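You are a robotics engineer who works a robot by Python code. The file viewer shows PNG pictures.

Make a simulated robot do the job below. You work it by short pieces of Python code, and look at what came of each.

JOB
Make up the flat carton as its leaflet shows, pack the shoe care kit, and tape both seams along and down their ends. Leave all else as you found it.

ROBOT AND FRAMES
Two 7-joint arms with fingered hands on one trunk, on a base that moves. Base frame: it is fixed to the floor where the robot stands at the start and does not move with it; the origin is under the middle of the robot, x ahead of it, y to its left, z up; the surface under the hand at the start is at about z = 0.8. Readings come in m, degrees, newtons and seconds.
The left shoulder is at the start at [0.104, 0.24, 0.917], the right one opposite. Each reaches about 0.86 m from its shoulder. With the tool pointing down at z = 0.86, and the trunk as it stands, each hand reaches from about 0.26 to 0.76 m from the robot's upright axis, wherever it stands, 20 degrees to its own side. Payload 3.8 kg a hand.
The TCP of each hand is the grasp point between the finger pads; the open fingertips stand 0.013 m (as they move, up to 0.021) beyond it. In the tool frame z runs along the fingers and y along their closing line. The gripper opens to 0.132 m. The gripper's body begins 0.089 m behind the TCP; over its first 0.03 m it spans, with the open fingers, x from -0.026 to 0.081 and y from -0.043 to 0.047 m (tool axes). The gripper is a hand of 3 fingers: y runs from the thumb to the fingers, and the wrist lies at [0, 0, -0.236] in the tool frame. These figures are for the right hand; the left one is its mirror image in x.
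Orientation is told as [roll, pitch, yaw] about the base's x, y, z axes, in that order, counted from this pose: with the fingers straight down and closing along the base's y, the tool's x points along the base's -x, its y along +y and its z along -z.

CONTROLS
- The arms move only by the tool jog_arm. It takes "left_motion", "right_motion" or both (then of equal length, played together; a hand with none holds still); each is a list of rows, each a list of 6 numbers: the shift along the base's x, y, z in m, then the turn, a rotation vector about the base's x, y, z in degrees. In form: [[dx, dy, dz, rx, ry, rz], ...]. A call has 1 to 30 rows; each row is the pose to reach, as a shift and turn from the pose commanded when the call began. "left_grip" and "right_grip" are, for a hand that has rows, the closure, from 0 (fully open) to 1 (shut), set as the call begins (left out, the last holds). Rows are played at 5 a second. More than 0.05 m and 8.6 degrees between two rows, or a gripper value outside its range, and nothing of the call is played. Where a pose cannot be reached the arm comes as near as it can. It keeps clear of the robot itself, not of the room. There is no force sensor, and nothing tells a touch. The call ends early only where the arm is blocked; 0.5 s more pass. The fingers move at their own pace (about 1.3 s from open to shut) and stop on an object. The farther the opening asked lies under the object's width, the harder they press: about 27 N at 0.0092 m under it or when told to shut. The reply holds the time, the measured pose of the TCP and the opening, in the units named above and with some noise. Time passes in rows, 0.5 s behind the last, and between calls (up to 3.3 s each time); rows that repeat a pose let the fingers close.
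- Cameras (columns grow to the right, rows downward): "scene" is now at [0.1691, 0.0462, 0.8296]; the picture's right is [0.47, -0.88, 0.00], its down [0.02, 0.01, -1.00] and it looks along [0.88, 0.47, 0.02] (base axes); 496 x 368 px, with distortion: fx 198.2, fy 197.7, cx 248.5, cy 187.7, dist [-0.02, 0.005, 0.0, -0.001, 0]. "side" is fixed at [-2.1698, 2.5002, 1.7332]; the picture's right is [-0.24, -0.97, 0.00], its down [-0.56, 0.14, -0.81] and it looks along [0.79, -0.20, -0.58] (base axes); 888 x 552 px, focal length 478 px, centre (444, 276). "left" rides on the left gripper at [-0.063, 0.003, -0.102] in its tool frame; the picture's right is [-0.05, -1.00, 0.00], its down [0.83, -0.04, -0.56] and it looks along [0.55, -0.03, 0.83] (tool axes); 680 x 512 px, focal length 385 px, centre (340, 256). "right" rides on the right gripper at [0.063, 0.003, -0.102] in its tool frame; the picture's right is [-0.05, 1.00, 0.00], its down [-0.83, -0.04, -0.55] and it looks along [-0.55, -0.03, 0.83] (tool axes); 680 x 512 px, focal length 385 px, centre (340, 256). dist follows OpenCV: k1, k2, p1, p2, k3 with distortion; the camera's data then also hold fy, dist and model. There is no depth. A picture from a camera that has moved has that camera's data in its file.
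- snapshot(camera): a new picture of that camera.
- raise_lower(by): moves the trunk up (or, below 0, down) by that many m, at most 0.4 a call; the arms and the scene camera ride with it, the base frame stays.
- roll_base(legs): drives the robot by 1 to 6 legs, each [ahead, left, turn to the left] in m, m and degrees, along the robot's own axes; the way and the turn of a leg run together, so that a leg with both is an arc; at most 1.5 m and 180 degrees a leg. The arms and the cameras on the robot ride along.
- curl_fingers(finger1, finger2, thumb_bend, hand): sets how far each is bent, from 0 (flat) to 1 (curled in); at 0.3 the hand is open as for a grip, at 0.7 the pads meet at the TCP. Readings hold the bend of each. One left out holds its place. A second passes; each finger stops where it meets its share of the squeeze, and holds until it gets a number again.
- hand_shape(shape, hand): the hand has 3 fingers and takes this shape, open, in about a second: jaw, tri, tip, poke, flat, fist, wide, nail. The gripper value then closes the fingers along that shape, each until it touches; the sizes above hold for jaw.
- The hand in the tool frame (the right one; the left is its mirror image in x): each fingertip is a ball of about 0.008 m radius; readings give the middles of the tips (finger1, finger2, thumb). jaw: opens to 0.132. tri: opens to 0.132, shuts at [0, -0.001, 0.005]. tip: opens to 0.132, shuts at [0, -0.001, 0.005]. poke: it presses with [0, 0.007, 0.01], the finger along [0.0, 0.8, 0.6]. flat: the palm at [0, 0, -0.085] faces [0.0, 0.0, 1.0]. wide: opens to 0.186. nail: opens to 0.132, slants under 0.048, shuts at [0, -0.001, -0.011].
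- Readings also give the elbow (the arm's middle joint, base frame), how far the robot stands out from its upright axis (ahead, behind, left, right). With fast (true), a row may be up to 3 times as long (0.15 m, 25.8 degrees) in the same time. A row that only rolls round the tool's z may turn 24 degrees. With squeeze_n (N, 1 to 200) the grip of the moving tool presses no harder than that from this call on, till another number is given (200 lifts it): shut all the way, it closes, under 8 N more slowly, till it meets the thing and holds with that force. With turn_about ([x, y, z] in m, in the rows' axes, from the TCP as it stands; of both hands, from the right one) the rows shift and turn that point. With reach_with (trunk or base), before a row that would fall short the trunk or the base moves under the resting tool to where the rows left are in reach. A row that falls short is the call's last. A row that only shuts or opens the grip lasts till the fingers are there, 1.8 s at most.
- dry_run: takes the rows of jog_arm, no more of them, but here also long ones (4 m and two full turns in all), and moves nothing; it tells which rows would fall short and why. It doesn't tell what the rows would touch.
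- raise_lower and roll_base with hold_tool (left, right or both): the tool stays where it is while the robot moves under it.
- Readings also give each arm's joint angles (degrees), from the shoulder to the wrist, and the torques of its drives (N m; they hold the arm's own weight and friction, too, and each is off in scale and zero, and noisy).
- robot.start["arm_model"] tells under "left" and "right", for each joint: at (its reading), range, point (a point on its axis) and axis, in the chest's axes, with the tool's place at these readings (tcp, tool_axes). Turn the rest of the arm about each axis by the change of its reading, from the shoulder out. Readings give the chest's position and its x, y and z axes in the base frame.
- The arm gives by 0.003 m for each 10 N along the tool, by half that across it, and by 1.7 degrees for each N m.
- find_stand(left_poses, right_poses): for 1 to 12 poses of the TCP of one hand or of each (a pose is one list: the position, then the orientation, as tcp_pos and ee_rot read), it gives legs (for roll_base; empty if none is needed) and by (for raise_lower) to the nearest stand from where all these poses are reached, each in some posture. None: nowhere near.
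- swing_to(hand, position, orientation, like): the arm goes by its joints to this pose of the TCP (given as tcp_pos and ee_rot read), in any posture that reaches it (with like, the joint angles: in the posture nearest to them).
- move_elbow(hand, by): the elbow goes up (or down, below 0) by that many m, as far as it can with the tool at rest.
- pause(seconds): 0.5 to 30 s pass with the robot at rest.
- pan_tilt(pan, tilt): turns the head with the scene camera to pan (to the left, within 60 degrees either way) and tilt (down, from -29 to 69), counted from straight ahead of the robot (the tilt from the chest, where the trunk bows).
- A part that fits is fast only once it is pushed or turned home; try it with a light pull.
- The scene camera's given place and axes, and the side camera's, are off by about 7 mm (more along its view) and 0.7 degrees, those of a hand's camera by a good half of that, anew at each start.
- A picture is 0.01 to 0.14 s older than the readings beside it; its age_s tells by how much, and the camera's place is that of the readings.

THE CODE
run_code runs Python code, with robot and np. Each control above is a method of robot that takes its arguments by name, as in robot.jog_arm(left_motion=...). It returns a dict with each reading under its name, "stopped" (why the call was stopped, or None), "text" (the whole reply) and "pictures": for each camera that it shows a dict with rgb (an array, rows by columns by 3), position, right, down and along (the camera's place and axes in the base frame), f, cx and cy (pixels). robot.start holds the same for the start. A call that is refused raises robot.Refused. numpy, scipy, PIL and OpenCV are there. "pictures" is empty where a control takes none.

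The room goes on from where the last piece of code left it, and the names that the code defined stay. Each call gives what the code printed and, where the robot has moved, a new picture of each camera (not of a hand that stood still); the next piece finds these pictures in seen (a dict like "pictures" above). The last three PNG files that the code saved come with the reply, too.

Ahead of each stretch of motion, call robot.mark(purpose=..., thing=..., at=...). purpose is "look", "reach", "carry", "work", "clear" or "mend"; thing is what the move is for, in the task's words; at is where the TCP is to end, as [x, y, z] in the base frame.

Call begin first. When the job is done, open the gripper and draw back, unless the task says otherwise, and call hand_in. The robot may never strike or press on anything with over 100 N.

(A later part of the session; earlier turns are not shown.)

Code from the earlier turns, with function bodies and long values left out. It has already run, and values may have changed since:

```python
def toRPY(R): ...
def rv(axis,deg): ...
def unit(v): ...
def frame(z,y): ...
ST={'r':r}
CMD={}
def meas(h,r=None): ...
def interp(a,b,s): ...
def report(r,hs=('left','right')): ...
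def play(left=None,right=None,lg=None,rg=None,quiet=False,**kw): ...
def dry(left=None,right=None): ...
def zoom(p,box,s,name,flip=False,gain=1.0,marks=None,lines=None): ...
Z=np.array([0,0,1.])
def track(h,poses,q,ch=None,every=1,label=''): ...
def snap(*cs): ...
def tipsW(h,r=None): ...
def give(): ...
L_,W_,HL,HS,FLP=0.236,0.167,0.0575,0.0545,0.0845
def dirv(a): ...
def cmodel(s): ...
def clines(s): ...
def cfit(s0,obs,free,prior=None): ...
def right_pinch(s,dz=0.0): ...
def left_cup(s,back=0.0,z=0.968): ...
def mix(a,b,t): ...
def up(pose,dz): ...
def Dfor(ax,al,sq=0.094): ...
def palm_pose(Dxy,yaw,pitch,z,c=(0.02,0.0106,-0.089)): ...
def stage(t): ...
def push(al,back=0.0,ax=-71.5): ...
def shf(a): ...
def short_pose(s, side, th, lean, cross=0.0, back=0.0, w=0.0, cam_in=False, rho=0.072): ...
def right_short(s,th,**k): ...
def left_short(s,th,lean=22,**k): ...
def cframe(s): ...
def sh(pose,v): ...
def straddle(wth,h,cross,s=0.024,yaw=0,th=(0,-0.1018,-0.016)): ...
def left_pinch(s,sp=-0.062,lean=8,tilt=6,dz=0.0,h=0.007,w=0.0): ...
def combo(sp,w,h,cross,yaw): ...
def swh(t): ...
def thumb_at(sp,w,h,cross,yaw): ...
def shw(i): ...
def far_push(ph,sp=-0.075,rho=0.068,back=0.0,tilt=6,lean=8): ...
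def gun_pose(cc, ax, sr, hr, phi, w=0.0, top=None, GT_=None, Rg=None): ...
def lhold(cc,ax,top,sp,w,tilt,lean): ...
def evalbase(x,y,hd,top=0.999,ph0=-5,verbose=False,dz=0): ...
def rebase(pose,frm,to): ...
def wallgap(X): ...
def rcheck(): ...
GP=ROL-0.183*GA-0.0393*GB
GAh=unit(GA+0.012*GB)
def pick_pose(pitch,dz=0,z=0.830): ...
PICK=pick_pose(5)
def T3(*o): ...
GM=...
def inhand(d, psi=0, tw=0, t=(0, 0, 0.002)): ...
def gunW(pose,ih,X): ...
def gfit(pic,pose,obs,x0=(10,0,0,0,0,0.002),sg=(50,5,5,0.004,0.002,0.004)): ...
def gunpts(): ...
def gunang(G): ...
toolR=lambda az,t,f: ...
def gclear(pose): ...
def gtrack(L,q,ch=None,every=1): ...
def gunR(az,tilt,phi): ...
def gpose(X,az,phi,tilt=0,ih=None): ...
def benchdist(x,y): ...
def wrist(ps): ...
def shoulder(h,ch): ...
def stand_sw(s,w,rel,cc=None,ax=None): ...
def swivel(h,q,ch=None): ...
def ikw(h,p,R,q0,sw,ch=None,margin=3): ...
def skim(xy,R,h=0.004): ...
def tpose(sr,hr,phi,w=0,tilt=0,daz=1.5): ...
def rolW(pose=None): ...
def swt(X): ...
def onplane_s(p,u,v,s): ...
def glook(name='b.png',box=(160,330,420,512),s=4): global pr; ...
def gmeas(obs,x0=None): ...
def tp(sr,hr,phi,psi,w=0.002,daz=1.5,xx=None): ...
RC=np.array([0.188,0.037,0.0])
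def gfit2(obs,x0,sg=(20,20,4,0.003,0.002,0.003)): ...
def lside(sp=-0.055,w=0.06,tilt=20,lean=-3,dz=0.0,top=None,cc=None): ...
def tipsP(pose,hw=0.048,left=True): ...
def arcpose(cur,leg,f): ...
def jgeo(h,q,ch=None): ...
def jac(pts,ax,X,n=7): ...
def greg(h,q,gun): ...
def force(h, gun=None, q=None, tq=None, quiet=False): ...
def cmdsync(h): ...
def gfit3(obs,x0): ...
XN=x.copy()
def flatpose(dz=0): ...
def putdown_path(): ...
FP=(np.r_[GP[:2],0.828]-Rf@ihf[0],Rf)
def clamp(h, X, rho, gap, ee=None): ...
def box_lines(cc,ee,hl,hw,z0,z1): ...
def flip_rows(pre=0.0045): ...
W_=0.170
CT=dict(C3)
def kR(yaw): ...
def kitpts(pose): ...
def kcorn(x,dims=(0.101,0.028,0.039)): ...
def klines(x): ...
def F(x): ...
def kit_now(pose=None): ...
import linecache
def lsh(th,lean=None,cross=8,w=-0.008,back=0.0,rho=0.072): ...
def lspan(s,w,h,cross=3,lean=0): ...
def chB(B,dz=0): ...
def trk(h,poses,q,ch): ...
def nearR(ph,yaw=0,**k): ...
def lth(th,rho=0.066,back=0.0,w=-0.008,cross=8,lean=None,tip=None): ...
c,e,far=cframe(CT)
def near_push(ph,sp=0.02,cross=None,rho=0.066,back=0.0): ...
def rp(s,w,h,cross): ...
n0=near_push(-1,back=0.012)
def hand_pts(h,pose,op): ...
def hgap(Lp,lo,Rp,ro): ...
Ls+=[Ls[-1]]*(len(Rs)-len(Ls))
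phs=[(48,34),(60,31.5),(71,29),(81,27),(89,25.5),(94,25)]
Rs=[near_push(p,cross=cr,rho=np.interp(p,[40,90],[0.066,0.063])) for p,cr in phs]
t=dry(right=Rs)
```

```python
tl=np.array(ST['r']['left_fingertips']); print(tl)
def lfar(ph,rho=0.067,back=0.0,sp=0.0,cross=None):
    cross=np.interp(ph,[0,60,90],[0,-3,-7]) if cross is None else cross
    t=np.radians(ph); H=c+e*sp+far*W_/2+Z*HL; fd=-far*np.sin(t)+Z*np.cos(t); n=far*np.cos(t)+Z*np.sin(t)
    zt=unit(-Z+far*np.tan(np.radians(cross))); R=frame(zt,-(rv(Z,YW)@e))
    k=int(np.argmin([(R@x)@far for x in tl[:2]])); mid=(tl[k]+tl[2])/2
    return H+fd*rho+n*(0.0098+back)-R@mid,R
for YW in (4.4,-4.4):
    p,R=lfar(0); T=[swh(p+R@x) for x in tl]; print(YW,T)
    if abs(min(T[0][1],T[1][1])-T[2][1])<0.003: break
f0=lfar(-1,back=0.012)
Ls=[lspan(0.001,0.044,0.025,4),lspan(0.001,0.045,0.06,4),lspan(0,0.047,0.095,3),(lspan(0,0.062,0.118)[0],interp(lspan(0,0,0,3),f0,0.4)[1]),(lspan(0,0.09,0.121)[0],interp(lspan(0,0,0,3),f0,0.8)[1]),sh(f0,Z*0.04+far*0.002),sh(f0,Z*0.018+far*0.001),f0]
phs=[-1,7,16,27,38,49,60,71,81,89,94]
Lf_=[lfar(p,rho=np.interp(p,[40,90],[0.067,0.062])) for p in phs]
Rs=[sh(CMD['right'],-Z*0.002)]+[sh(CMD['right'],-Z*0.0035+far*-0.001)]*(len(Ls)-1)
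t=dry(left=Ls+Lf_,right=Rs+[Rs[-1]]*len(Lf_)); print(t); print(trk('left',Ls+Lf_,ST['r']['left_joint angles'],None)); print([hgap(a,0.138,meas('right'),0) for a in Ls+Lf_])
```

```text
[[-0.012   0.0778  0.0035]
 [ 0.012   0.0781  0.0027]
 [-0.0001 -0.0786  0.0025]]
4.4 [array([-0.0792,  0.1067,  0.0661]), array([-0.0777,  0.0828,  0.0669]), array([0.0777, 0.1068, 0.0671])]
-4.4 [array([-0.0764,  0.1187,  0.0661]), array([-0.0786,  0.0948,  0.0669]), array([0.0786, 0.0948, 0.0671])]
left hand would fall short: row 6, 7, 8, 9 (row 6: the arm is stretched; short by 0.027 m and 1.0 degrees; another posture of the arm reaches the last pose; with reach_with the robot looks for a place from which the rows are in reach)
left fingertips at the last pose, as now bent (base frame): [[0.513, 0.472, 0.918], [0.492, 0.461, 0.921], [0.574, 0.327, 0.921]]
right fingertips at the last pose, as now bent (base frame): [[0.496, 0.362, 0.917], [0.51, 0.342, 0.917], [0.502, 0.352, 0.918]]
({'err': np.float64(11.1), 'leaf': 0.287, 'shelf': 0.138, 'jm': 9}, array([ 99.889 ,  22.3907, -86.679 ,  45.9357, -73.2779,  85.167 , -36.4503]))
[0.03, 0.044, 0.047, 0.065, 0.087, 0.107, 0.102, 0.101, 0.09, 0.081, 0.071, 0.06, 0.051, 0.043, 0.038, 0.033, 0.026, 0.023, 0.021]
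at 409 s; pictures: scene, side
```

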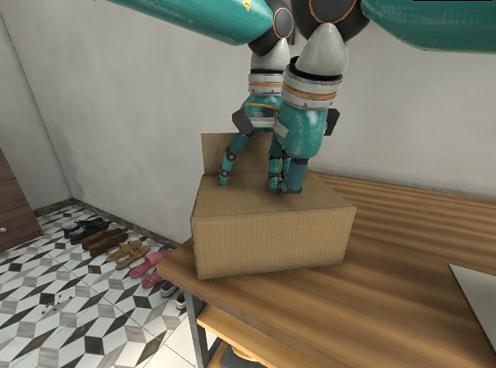

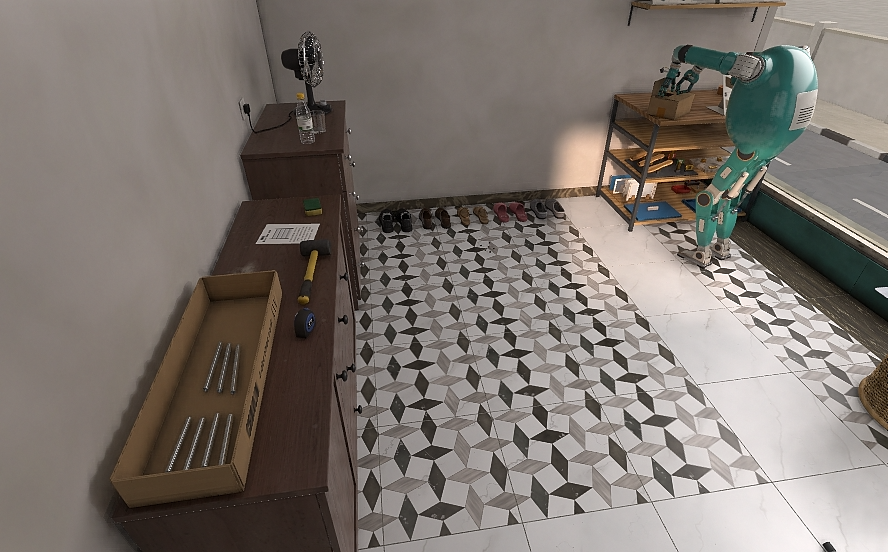

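```python
TF=np.array([0.012,0.023,0.0045])
def lfar(ph,rho=0.067,back=0.0,sp=-0.03,cross=None,lean=None):
    cross=np.interp(ph,[0,60,90],[2,0,-4]) if cross is None else cross; lean=np.interp(ph,[0,90],[20,16]) if lean is None else lean
    t=np.radians(ph); H=c+e*sp+far*W_/2+Z*HL; fd=-far*np.sin(t)+Z*np.cos(t); n=far*np.cos(t)+Z*np.sin(t)
    R=frame(unit(-Z+far*np.tan(np.radians(cross))+e*np.tan(np.radians(lean))),-e)
    return H+fd*rho+n*(0.0098+back)-R@TF,R
f0=lfar(-1,back=0.011); print([swh(f0[0]+f0[1]@np.array(x)) for x in ([0.012,0.023,0.0045],[-0.012,0.023,0.0045],[0,-0.023,0.004])])
Ls=[lspan(0.001,0.044,0.03,4,0),lspan(0.0,0.046,0.065,4,3),lspan(-0.002,0.049,0.10,3,8),lspan(-0.005,0.066,0.119,3,13),lspan(-0.008,0.093,0.122,2,18),sh(f0,Z*0.038+far*0.001),sh(f0,Z*0.017+far*0.001),f0]
Lf_=[lfar(p,rho=np.interp(p,[40,90],[0.067,0.062])) for p in phs]
t=dry(left=Ls+Lf_,right=Rs+[Rs[-1]]*len(Lf_)); print(t); _=track('left',Ls+Lf_,ST['r']['left_joint angles'],every=3); print([hgap(a,max(0.03,0.138-0.028*(i+2)),meas('right'),0) for i,a in enumerate(Ls+Lf_)])
```

```text
[array([-0.03  ,  0.107 ,  0.0666]), array([-0.03  ,  0.131 ,  0.0675]), array([0.0131, 0.1184, 0.0832])]
every row is in reach
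left fingertips at the last pose, as now bent (base frame): [[0.509, 0.478, 0.906], [0.489, 0.465, 0.907], [0.58, 0.344, 0.95]]
right fingertips at the last pose, as now bent (base frame): [[0.496, 0.362, 0.917], [0.51, 0.342, 0.917], [0.502, 0.352, 0.918]]
 0 [101.  27. -85.  59. -84.  81. -22.] 0.0 0.0 {'leaf': 0.287, 'shelf': 0.226, 'table': 0.195} elb [0.28 0.54 1.21]
 3 [103.  37. -77.  62. -78.  80. -28.] 0.0 0.0 {'leaf': 0.331, 'shelf': 0.198, 'table': 0.281} elb [0.26 0.59 1.24]
 6 [ 99.  33. -73.  45. -75.  77. -43.] 0.0 0.0 {'leaf': 0.374, 'shelf': 0.185, 'table': 0.258} elb [0.27 0.58 1.22]
 9 [ 97.  36. -74.  55. -76.  74. -37.] 0.0 0.0 {'leaf': 0.359, 'shelf': 0.205, 'table': 0.242} elb [0.26 0.6  1.21]
 12 [ 96.  40. -75.  66. -78.  73. -29.] 0.0 0.0 {'leaf': 0.338, 'shelf': 0.228, 'table': 0.233} elb [0.25 0.61 1.21]
 15 [ 94.  40. -77.  70. -78.  72. -26.] 0.0 0.0 {'leaf': 0.324, 'shelf': 0.249, 'table': 0.204} elb [0.25 0.62 1.2 ]
 18 [ 93.  37. -77.  67. -78.  72. -27.] 0.0 0.0 {'leaf': 0.322, 'shelf': 0.259, 'table': 0.179} elb [0.25 0.61 1.18]
[0.031, 0.031, 0.035, 0.056, 0.08, 0.104, 0.1, 0.098, 0.088, 0.079, 0.069, 0.058, 0.048, 0.041, 0.031, 0.026, 0.025, 0.024, 0.023]
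at 409 s; pictures: scene, side
```

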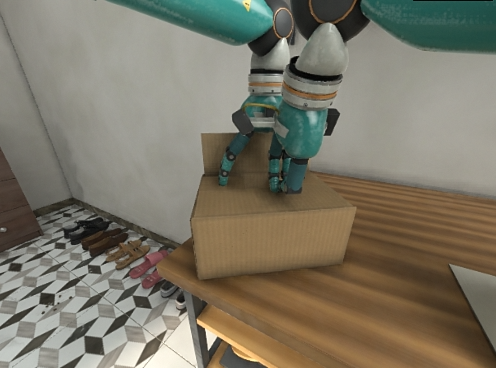

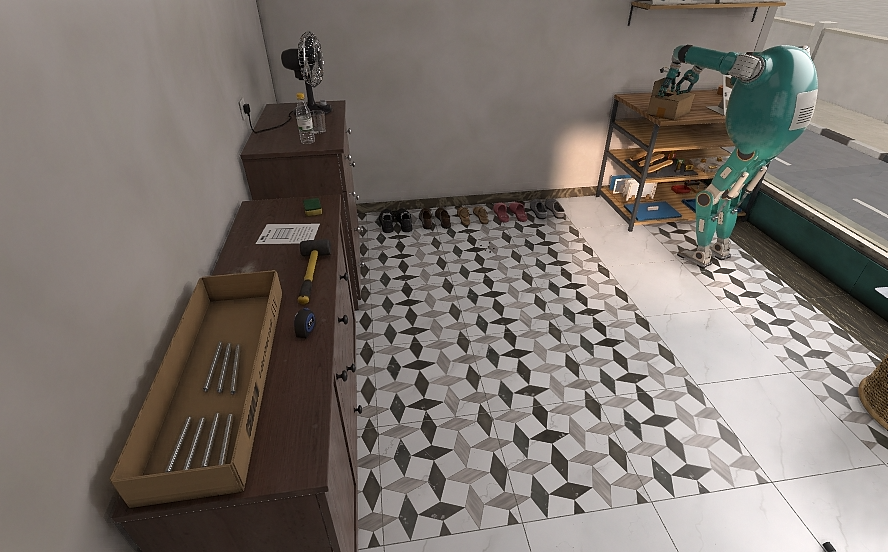

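```python
robot.mark(purpose='reach',thing='far long flap',at=[float(v) for v in f0[0]])
play(left=Ls[:2],right=Rs[:2],quiet=True)
r=play(left=Ls[2:],lg=0.84); report(r,['right']); print(r['left_fingertips'])
for h in ('left','right'): print(h,[swh(t) for t in tipsW(h)]); force(h)
P=snap('scene','left','right'); s=dict(CT); s.update(lt=-88,rt=-88,nt=-90)
zoom(P['left'],(0,0,680,512),1.3,'b.png',lines=clines(s),gain=1.5)
zoom(P['scene'],(100,0,460,300),2.8,'a.png',lines=clines(s),gain=1.2)
```

```text
left tcp [0.6108 0.4517 0.9957] rpy [-19.7, -2.2, 31.3] err mm [ 1.  -0.1  1.6] deg 0.4 w 0.0471 
   q [97.8, 32.7, -73.5, 45.4, -76.2, 75.6, -43.0] elb [0.2678, 0.5765, 1.2061] tq [24.71, 4.02, 6.73, 0.58, 0.0, -0.45, 0.09]
t 412.0 stopped None {} chest [-0.0077, 0.2132, 1.1771] base [0.0073, 0.2158, 15.7]
right tcp [0.5057 0.3521 0.9261] rpy [25.4, 0.2, -58.6] err mm [ 2.4 -0.1  4.9] deg 0.5 w 0.0 
   q [80.3, 34.2, -64.3, 99.6, 55.6, -83.5, 63.4] elb [0.4125, 0.0024, 1.1153] tq [10.14, 2.82, 3.27, 0.36, 0.32, -0.05, -0.01]
t 412.0 stopped None {} chest [-0.0077, 0.2132, 1.1771] base [0.0073, 0.2158, 15.7]
[[-0.0119, 0.0249, 0.0055], [0.0124, 0.0247, 0.0046], [-0.0001, -0.0391, 0.0042]]
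left [array([-0.031 ,  0.1318,  0.0676]), array([-0.031 ,  0.1074,  0.0676]), array([0.0289, 0.1192, 0.0899])]
left force s,w,z [ 0.7 -0.1 -3.5]
right [array([ 0.0094, -0.0222,  0.0092]), array([ 0.0325, -0.0206,  0.009 ]), array([ 0.0212, -0.0223,  0.0094])]
right force s,w,z [ 0.5 -1.7 13.4]
at 412 s; pictures: scene, left, side, b.png, a.png
```

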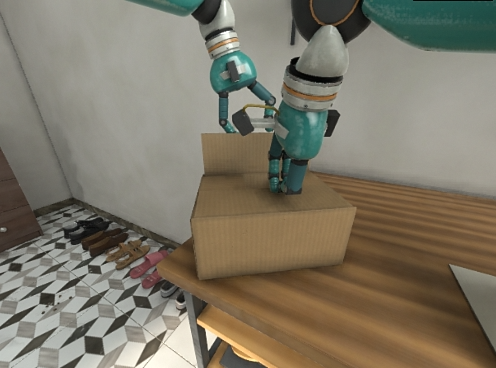

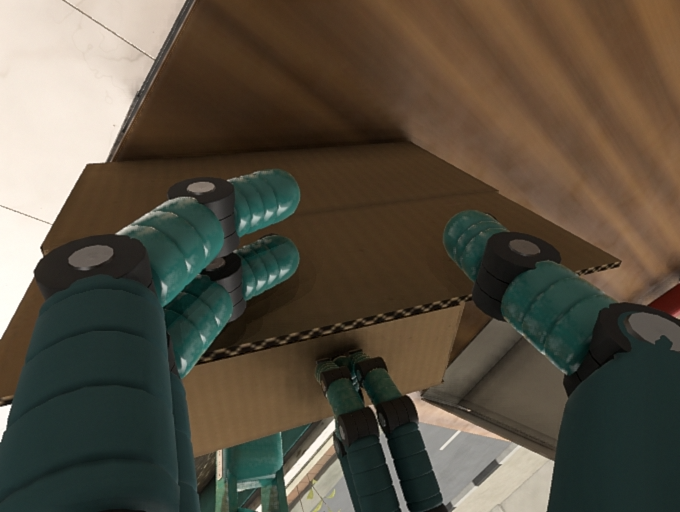

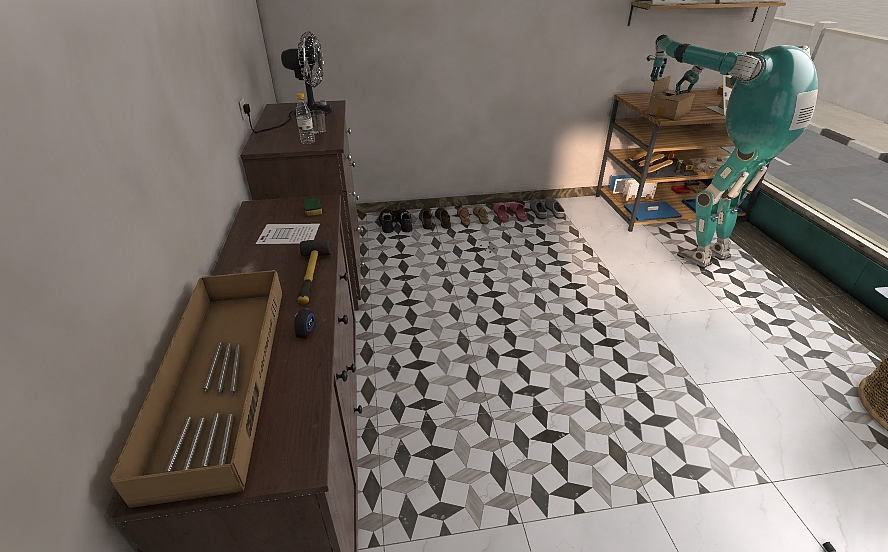

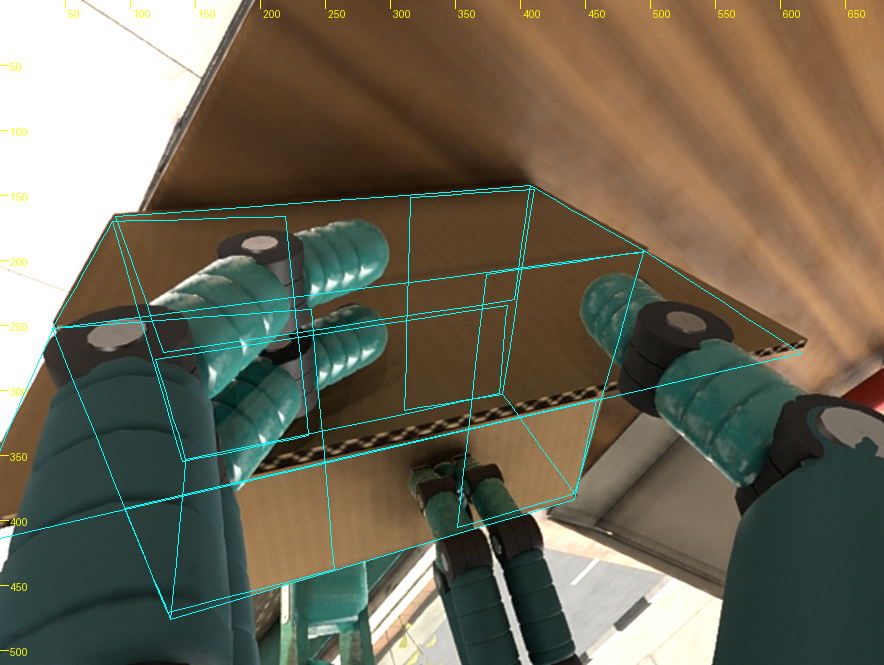

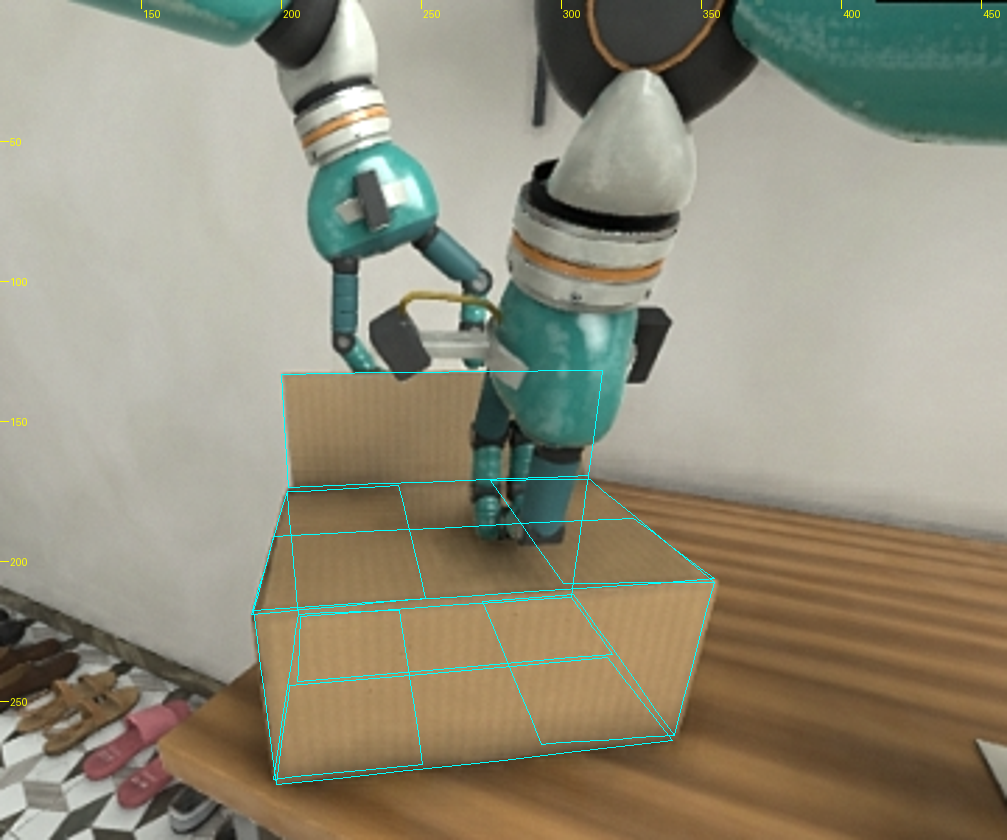

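```python
robot.mark(purpose='work',thing='fold the far long flap over',at=[float(v) for v in Lf_[-1][0]])
r=play(left=Lf_); report(r,['right']); print(r['left_fingertips'])
for h in ('left','right'): print(h,[swh(t) for t in tipsW(h)]); force(h)
P=snap('scene','left','right'); s=dict(CT); s.update(lt=-90,rt=-90,nt=-90,ft=-90)
zoom(P['left'],(0,0,680,512),1.3,'b.png',lines=clines(s),gain=1.5)
zoom(P['right'],(0,0,680,512),1.3,'c.png',lines=clines(s),gain=1.2)
zoom(P['scene'],(140,100,400,300),3.8,'a.png',lines=clines(s),gain=1.2)
```

```text
left tcp [0.5378 0.4101 0.9347] rpy [-15.6, 3.6, 31.4] err mm [-1.1  2.2  4.5] deg 0.6 w 0.0306 
   q [93.1, 37.7, -78.4, 67.3, -76.8, 71.7, -27.3] elb [0.253, 0.6111, 1.191] tq [18.69, 2.12, 5.27, 1.51, 0.09, 0.13, 0.13]
t 414.7 stopped None {} chest [-0.0102, 0.2108, 1.1781] base [0.0072, 0.2158, 15.7]
right tcp [0.5022 0.3539 0.9258] rpy [25.4, 0.2, -58.6] err mm [-1.1  1.7  4.6] deg 0.5 w 0.0 
   q [80.0, 34.1, -64.5, 99.5, 55.6, -83.3, 63.4] elb [0.4095, 0.0015, 1.1182] tq [10.37, 4.06, 2.87, -0.24, 0.13, -0.37, 0.05]
t 414.7 stopped None {} chest [-0.0102, 0.2108, 1.1781] base [0.0072, 0.2158, 15.7]
[[-0.0112, 0.0224, 0.0038], [0.012, 0.0231, 0.0048], [-0.0003, -0.0235, 0.0039]]
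left [array([-0.0322,  0.0459,  0.0093]), array([-0.0325,  0.0227,  0.0096]), array([0.0121, 0.0359, 0.0222])]
left force s,w,z [0.  1.4 4.6]
right [array([ 0.006 , -0.0243,  0.0089]), array([ 0.0309, -0.0229,  0.0088]), array([ 0.0178, -0.0243,  0.0091])]
right force s,w,z [-1.2 -1.9 13.6]
at 415 s; pictures: scene, left, side, b.png, c.png, a.png
```

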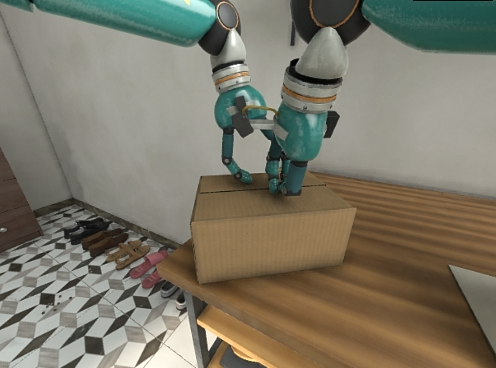

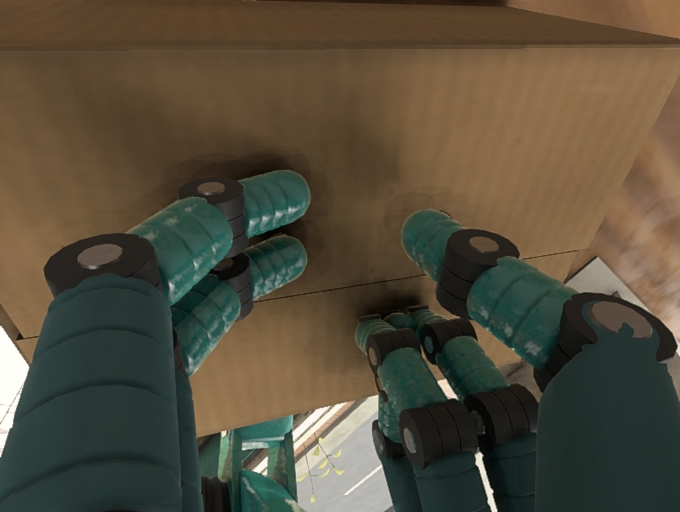

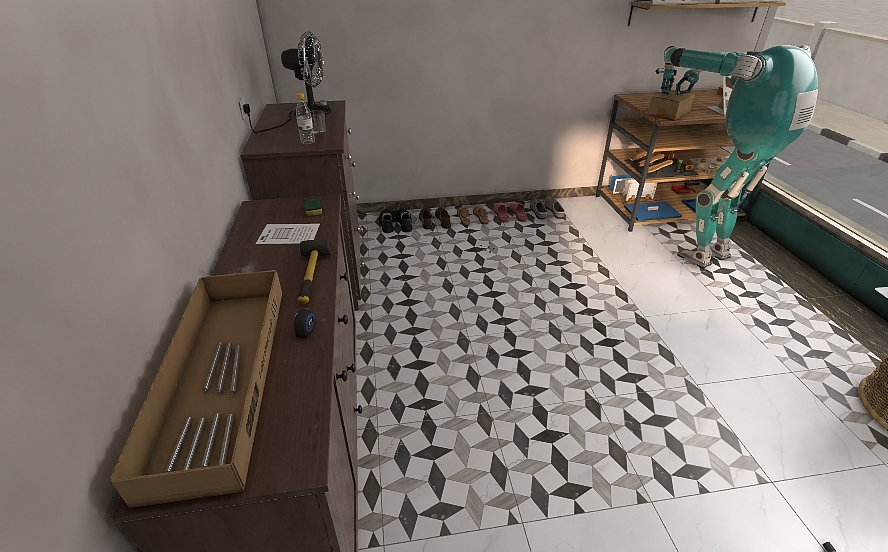

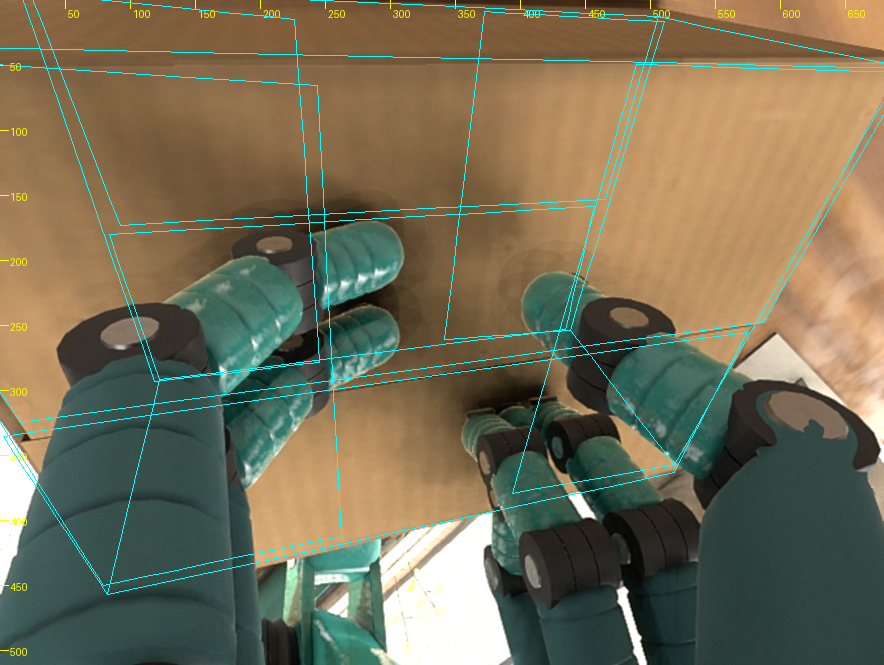

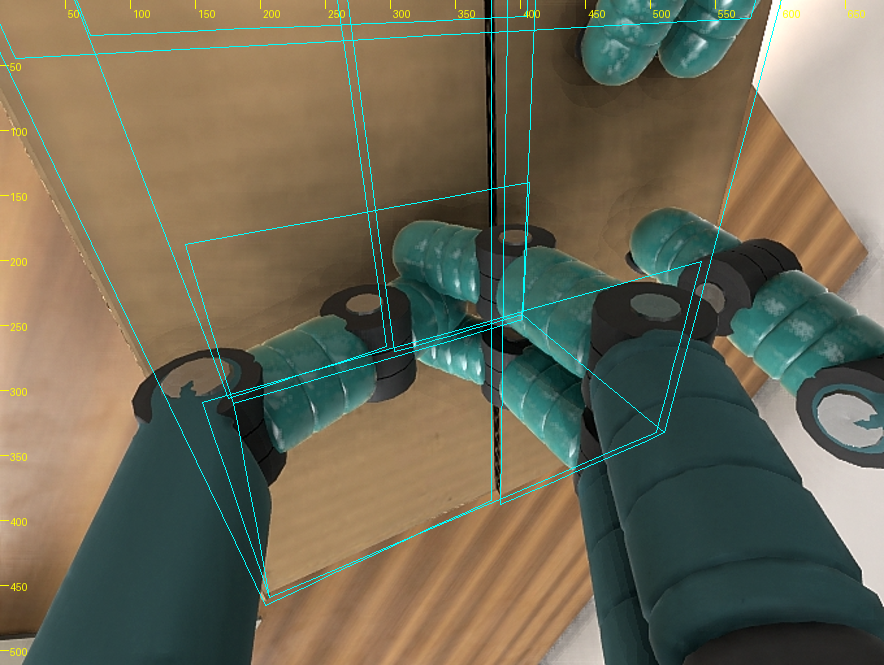

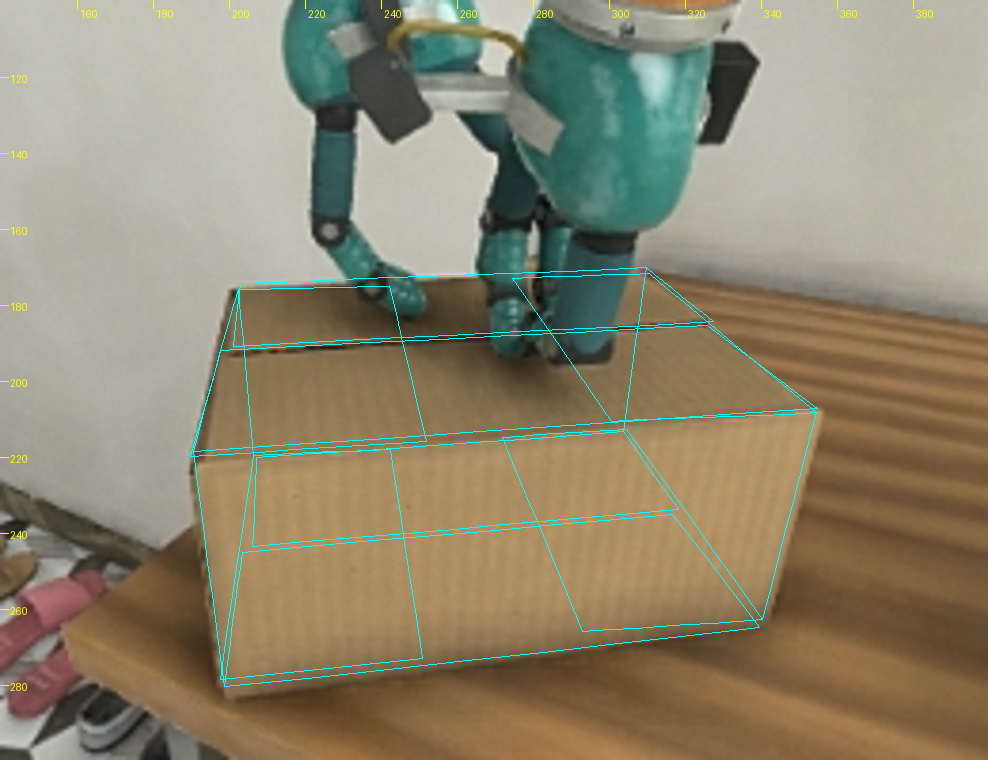

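```python
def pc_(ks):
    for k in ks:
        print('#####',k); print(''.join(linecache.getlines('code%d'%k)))
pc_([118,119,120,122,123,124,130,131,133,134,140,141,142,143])
```

```text
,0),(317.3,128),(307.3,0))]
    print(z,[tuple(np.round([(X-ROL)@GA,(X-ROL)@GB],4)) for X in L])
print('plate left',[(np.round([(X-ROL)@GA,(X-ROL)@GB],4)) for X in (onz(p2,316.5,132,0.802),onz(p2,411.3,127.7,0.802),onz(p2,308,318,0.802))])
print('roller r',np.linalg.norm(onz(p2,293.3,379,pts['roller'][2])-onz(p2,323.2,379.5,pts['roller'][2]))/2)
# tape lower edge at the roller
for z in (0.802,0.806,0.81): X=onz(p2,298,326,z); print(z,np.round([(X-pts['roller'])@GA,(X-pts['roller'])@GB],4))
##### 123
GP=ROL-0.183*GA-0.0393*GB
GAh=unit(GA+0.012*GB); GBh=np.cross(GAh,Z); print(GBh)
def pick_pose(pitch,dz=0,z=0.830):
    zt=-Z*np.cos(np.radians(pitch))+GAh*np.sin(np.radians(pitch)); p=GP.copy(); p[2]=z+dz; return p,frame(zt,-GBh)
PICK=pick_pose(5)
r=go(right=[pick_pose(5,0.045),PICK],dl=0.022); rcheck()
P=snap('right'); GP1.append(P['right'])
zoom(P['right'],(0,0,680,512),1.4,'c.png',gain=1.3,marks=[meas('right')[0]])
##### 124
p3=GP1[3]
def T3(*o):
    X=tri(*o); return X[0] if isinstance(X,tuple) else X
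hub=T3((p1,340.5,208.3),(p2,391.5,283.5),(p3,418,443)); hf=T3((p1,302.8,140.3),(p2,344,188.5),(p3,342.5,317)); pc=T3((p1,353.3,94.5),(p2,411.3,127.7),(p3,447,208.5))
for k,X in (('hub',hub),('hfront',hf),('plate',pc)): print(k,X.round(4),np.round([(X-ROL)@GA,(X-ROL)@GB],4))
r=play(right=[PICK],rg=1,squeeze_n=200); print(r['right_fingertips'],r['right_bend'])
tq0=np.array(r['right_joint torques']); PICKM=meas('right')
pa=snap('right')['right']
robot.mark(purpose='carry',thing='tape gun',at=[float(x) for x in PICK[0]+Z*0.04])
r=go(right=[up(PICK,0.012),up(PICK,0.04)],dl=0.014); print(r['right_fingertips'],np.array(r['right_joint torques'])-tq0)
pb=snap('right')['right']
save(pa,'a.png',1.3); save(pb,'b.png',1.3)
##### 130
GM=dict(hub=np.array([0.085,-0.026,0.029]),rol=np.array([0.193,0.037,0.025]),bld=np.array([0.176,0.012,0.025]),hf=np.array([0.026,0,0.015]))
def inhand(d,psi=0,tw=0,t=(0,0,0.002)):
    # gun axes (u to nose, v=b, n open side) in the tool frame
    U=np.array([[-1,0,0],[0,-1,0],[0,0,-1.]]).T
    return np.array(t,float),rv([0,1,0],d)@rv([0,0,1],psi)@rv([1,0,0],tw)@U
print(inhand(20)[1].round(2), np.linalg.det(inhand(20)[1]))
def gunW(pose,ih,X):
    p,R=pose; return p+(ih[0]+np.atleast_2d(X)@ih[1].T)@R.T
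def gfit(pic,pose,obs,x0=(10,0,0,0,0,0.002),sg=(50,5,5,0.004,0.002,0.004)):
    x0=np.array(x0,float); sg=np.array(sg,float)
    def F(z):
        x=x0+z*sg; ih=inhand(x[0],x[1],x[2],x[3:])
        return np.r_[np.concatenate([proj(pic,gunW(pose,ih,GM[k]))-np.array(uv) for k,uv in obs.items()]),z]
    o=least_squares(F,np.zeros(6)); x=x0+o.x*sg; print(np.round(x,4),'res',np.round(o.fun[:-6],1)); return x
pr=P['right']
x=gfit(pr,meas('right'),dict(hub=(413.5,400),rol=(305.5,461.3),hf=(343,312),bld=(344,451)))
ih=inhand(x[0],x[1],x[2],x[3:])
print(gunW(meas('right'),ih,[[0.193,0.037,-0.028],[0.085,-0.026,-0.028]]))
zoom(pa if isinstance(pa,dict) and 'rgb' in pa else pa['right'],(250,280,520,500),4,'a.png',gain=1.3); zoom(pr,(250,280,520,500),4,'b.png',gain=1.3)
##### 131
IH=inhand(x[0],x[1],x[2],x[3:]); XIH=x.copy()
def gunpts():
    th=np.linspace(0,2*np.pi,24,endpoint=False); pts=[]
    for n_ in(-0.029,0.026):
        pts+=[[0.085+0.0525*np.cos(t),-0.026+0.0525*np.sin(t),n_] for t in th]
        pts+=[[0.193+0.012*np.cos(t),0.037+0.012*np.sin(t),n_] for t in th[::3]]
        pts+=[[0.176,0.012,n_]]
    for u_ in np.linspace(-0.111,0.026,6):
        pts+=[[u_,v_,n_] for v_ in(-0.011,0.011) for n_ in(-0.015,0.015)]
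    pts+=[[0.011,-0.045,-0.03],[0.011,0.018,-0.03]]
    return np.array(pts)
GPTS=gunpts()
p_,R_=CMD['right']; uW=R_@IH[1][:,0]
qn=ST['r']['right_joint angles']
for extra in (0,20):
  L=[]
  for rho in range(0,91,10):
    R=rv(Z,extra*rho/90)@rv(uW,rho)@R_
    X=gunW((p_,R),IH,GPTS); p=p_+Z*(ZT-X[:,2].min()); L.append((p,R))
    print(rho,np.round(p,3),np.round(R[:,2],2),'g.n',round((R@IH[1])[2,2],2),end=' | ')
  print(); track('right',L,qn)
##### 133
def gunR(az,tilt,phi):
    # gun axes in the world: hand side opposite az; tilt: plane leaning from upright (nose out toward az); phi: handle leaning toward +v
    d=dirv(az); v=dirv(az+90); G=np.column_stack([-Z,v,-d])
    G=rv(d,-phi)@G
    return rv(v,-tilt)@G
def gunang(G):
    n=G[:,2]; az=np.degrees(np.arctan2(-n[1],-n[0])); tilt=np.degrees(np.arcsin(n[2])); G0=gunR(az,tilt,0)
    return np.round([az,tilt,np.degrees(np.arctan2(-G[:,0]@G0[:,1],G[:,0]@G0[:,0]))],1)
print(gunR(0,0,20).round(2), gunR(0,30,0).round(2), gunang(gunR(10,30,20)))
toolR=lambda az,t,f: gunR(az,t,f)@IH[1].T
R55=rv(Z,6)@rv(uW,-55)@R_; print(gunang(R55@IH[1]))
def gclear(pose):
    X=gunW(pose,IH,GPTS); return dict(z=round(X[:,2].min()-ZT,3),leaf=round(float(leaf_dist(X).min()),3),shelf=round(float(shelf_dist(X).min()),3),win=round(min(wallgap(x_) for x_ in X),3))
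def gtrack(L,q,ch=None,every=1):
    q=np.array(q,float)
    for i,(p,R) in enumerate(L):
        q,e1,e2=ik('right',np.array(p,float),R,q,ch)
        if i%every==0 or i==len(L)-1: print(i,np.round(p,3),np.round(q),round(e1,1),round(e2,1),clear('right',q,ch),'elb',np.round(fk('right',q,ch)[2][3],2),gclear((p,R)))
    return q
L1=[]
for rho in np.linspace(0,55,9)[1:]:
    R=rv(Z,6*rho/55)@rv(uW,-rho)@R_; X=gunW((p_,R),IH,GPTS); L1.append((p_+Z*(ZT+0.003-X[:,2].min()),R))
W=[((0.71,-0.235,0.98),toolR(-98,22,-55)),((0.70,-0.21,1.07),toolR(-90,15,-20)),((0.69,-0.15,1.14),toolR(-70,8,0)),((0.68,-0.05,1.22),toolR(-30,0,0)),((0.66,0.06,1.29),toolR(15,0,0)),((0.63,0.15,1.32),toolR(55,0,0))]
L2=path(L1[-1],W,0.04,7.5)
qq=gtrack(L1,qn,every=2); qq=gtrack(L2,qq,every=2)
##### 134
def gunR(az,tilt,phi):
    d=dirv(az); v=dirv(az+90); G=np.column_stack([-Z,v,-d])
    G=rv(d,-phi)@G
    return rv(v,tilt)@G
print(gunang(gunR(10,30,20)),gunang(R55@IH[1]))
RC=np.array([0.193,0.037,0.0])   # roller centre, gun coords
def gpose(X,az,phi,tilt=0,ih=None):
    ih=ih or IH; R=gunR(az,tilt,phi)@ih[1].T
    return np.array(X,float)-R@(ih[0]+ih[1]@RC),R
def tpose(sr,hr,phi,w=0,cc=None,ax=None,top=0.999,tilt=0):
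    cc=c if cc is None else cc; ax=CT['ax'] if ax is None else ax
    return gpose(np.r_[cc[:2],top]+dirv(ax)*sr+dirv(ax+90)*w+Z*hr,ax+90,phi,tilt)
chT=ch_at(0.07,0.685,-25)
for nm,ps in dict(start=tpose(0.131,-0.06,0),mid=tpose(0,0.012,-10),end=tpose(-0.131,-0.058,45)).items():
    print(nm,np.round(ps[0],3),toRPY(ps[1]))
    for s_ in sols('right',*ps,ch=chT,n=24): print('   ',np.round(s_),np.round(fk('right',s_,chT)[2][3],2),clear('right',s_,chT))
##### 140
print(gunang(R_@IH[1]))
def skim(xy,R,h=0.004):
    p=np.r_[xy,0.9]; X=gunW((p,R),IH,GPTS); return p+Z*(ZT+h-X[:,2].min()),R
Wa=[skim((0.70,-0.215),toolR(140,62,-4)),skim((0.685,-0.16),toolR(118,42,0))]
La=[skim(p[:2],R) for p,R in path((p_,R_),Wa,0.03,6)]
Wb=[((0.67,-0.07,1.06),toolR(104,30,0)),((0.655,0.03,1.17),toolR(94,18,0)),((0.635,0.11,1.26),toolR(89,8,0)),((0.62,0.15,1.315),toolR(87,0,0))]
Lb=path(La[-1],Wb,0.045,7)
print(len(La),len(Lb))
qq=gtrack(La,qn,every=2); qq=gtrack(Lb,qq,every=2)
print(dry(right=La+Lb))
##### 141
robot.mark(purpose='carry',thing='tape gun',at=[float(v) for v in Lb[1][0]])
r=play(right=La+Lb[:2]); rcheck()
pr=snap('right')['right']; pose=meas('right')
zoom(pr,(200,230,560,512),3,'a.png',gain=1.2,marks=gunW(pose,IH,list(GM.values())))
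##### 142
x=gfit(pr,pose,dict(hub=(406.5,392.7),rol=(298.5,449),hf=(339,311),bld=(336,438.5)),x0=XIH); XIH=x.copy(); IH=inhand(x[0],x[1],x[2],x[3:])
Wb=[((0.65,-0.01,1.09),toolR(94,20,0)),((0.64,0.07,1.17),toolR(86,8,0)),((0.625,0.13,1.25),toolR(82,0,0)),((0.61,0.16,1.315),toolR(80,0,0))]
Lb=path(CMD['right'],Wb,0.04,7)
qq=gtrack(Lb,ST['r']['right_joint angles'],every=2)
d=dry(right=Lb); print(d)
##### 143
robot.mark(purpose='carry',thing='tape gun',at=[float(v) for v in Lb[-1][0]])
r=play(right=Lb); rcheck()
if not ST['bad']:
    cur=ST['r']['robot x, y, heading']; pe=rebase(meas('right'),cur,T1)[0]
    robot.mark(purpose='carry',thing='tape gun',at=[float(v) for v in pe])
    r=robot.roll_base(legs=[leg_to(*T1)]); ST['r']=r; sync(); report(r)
at 415 s; pictures: none, as the robot has not moved
```

```python
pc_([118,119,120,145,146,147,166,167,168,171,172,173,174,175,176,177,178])
print(XN,RC,GM,PICK[0],toRPY(PICK[1]),FP[0],toRPY(FP[1]),GP,GAh)
```

```text
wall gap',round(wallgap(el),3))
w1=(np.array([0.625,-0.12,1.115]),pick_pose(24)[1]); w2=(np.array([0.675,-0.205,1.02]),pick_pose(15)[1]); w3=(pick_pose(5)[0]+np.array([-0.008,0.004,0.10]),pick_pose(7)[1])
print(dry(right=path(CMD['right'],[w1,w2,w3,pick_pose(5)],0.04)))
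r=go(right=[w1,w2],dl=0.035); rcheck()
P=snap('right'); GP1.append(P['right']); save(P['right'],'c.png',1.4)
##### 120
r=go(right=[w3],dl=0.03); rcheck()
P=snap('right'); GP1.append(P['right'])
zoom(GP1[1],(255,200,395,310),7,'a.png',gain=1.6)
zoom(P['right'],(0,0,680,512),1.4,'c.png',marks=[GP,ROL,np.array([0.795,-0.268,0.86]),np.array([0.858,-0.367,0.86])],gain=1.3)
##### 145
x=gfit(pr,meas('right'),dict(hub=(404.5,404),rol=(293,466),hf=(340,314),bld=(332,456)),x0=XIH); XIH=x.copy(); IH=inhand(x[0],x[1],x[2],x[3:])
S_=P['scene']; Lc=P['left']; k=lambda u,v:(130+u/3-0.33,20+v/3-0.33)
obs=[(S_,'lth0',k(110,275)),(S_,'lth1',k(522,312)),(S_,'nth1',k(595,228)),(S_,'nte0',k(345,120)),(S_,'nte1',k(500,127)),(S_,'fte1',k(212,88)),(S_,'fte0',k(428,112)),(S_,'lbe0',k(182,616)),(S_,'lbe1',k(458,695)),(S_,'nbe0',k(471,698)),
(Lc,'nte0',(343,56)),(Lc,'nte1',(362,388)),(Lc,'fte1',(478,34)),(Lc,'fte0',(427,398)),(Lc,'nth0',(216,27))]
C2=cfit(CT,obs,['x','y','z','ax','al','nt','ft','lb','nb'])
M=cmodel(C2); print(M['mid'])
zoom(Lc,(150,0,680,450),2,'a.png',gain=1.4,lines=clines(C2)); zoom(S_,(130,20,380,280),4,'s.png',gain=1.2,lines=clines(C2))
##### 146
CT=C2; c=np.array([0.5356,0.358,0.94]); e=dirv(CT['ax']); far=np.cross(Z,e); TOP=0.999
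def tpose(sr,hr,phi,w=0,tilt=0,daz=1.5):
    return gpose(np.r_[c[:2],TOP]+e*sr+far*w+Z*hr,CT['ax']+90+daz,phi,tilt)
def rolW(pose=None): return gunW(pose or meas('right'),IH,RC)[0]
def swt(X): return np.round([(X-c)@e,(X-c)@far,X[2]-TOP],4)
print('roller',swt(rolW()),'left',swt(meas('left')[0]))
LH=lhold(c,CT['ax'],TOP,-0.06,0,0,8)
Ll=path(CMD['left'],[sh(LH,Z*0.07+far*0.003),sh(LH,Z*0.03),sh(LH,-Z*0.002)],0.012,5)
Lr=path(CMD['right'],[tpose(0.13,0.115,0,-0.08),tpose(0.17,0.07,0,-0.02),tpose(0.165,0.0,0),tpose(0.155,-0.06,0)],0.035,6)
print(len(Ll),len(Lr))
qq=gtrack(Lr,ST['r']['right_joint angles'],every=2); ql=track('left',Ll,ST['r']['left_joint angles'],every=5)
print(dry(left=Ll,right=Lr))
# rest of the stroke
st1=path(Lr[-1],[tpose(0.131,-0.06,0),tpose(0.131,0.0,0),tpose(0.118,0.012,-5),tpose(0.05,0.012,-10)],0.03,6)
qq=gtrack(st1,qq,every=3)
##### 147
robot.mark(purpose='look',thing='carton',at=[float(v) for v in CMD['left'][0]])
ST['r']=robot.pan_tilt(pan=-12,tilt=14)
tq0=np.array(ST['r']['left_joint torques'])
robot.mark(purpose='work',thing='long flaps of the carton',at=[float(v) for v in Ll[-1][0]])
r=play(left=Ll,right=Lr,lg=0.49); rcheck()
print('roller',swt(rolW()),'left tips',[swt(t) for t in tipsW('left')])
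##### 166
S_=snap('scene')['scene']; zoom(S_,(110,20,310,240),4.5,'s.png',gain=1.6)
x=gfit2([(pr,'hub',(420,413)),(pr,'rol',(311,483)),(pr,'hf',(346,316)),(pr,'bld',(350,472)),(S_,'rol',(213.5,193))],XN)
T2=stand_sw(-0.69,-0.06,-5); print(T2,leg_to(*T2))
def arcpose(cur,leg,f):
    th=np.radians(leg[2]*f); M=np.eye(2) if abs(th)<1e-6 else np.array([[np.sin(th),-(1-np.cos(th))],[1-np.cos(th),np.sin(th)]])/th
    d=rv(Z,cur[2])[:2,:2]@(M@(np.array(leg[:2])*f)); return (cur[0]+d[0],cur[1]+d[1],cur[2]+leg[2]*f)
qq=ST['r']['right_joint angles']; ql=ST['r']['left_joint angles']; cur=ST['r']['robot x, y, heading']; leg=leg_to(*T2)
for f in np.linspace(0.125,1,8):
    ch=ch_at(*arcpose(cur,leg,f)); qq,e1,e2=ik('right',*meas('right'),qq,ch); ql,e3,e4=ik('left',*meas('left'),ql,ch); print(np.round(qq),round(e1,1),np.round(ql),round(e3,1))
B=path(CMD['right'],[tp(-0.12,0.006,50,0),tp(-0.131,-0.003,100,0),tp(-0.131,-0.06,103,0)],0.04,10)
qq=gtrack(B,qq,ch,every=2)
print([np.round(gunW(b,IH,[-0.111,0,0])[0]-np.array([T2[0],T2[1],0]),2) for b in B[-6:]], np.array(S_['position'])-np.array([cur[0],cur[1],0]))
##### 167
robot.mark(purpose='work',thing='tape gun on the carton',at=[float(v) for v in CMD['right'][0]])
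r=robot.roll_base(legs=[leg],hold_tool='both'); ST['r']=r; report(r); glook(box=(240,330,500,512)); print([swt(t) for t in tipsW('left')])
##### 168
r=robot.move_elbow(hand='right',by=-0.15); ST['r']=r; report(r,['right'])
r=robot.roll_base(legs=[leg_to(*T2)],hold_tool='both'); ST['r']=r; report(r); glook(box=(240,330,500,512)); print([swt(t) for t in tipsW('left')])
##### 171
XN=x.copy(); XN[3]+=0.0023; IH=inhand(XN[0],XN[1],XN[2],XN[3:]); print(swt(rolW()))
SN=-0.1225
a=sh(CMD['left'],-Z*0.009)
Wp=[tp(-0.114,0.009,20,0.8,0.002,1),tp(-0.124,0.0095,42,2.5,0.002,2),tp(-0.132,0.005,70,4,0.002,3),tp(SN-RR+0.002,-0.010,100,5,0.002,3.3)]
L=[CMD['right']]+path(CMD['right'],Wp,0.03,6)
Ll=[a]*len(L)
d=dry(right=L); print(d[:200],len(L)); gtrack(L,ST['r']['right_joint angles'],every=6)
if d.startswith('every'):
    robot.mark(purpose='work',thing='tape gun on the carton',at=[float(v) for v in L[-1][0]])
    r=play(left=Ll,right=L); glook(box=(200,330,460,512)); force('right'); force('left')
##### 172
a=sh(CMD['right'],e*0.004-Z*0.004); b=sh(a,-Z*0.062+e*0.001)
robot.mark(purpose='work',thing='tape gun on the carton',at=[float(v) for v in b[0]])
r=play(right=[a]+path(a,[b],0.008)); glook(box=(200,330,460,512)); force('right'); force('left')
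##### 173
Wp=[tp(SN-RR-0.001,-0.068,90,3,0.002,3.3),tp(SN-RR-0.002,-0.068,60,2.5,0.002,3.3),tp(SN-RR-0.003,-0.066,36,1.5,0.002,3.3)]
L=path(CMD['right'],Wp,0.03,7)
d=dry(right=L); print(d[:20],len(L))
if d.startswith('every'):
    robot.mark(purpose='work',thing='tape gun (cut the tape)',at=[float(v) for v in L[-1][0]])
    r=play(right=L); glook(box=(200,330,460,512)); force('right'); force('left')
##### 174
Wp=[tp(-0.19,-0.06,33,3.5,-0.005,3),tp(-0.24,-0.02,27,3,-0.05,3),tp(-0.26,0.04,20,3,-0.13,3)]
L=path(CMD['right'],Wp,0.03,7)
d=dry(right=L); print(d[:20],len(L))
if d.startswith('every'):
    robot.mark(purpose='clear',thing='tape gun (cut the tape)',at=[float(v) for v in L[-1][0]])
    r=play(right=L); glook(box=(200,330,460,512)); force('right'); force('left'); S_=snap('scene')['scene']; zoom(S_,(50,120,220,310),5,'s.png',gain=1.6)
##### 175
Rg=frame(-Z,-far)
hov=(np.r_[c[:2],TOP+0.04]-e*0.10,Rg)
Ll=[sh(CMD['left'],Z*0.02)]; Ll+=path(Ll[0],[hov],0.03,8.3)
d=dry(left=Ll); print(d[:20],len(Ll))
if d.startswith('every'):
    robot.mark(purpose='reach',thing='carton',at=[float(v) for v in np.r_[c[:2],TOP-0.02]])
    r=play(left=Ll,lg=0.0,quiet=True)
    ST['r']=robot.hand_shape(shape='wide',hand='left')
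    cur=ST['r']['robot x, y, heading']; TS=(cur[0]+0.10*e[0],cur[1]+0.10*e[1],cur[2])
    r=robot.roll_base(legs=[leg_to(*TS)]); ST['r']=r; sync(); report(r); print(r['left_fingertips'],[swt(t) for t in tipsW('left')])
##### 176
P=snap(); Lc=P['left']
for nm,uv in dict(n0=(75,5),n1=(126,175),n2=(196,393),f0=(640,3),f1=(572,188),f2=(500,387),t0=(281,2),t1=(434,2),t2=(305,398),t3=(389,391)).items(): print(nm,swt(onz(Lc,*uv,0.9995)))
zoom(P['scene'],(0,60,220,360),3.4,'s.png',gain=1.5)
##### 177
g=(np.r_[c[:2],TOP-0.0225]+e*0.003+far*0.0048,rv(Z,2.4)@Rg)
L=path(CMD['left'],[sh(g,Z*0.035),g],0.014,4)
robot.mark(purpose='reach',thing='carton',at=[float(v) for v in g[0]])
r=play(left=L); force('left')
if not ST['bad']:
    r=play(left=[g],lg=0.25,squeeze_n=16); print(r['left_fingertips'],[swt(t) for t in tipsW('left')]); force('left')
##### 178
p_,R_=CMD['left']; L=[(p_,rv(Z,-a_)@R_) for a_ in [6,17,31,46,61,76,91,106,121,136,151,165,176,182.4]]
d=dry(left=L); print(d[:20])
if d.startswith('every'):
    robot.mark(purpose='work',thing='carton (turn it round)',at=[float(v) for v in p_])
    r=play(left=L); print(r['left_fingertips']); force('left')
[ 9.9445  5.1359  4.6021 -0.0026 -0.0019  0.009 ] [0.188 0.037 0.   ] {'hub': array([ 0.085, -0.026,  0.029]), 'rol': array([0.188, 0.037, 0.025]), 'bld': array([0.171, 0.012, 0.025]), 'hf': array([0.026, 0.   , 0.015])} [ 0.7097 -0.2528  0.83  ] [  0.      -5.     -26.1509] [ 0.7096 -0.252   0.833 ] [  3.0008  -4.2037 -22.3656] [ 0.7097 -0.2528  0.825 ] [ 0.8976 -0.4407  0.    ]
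at 415 s; pictures: none, as the robot has not moved
```

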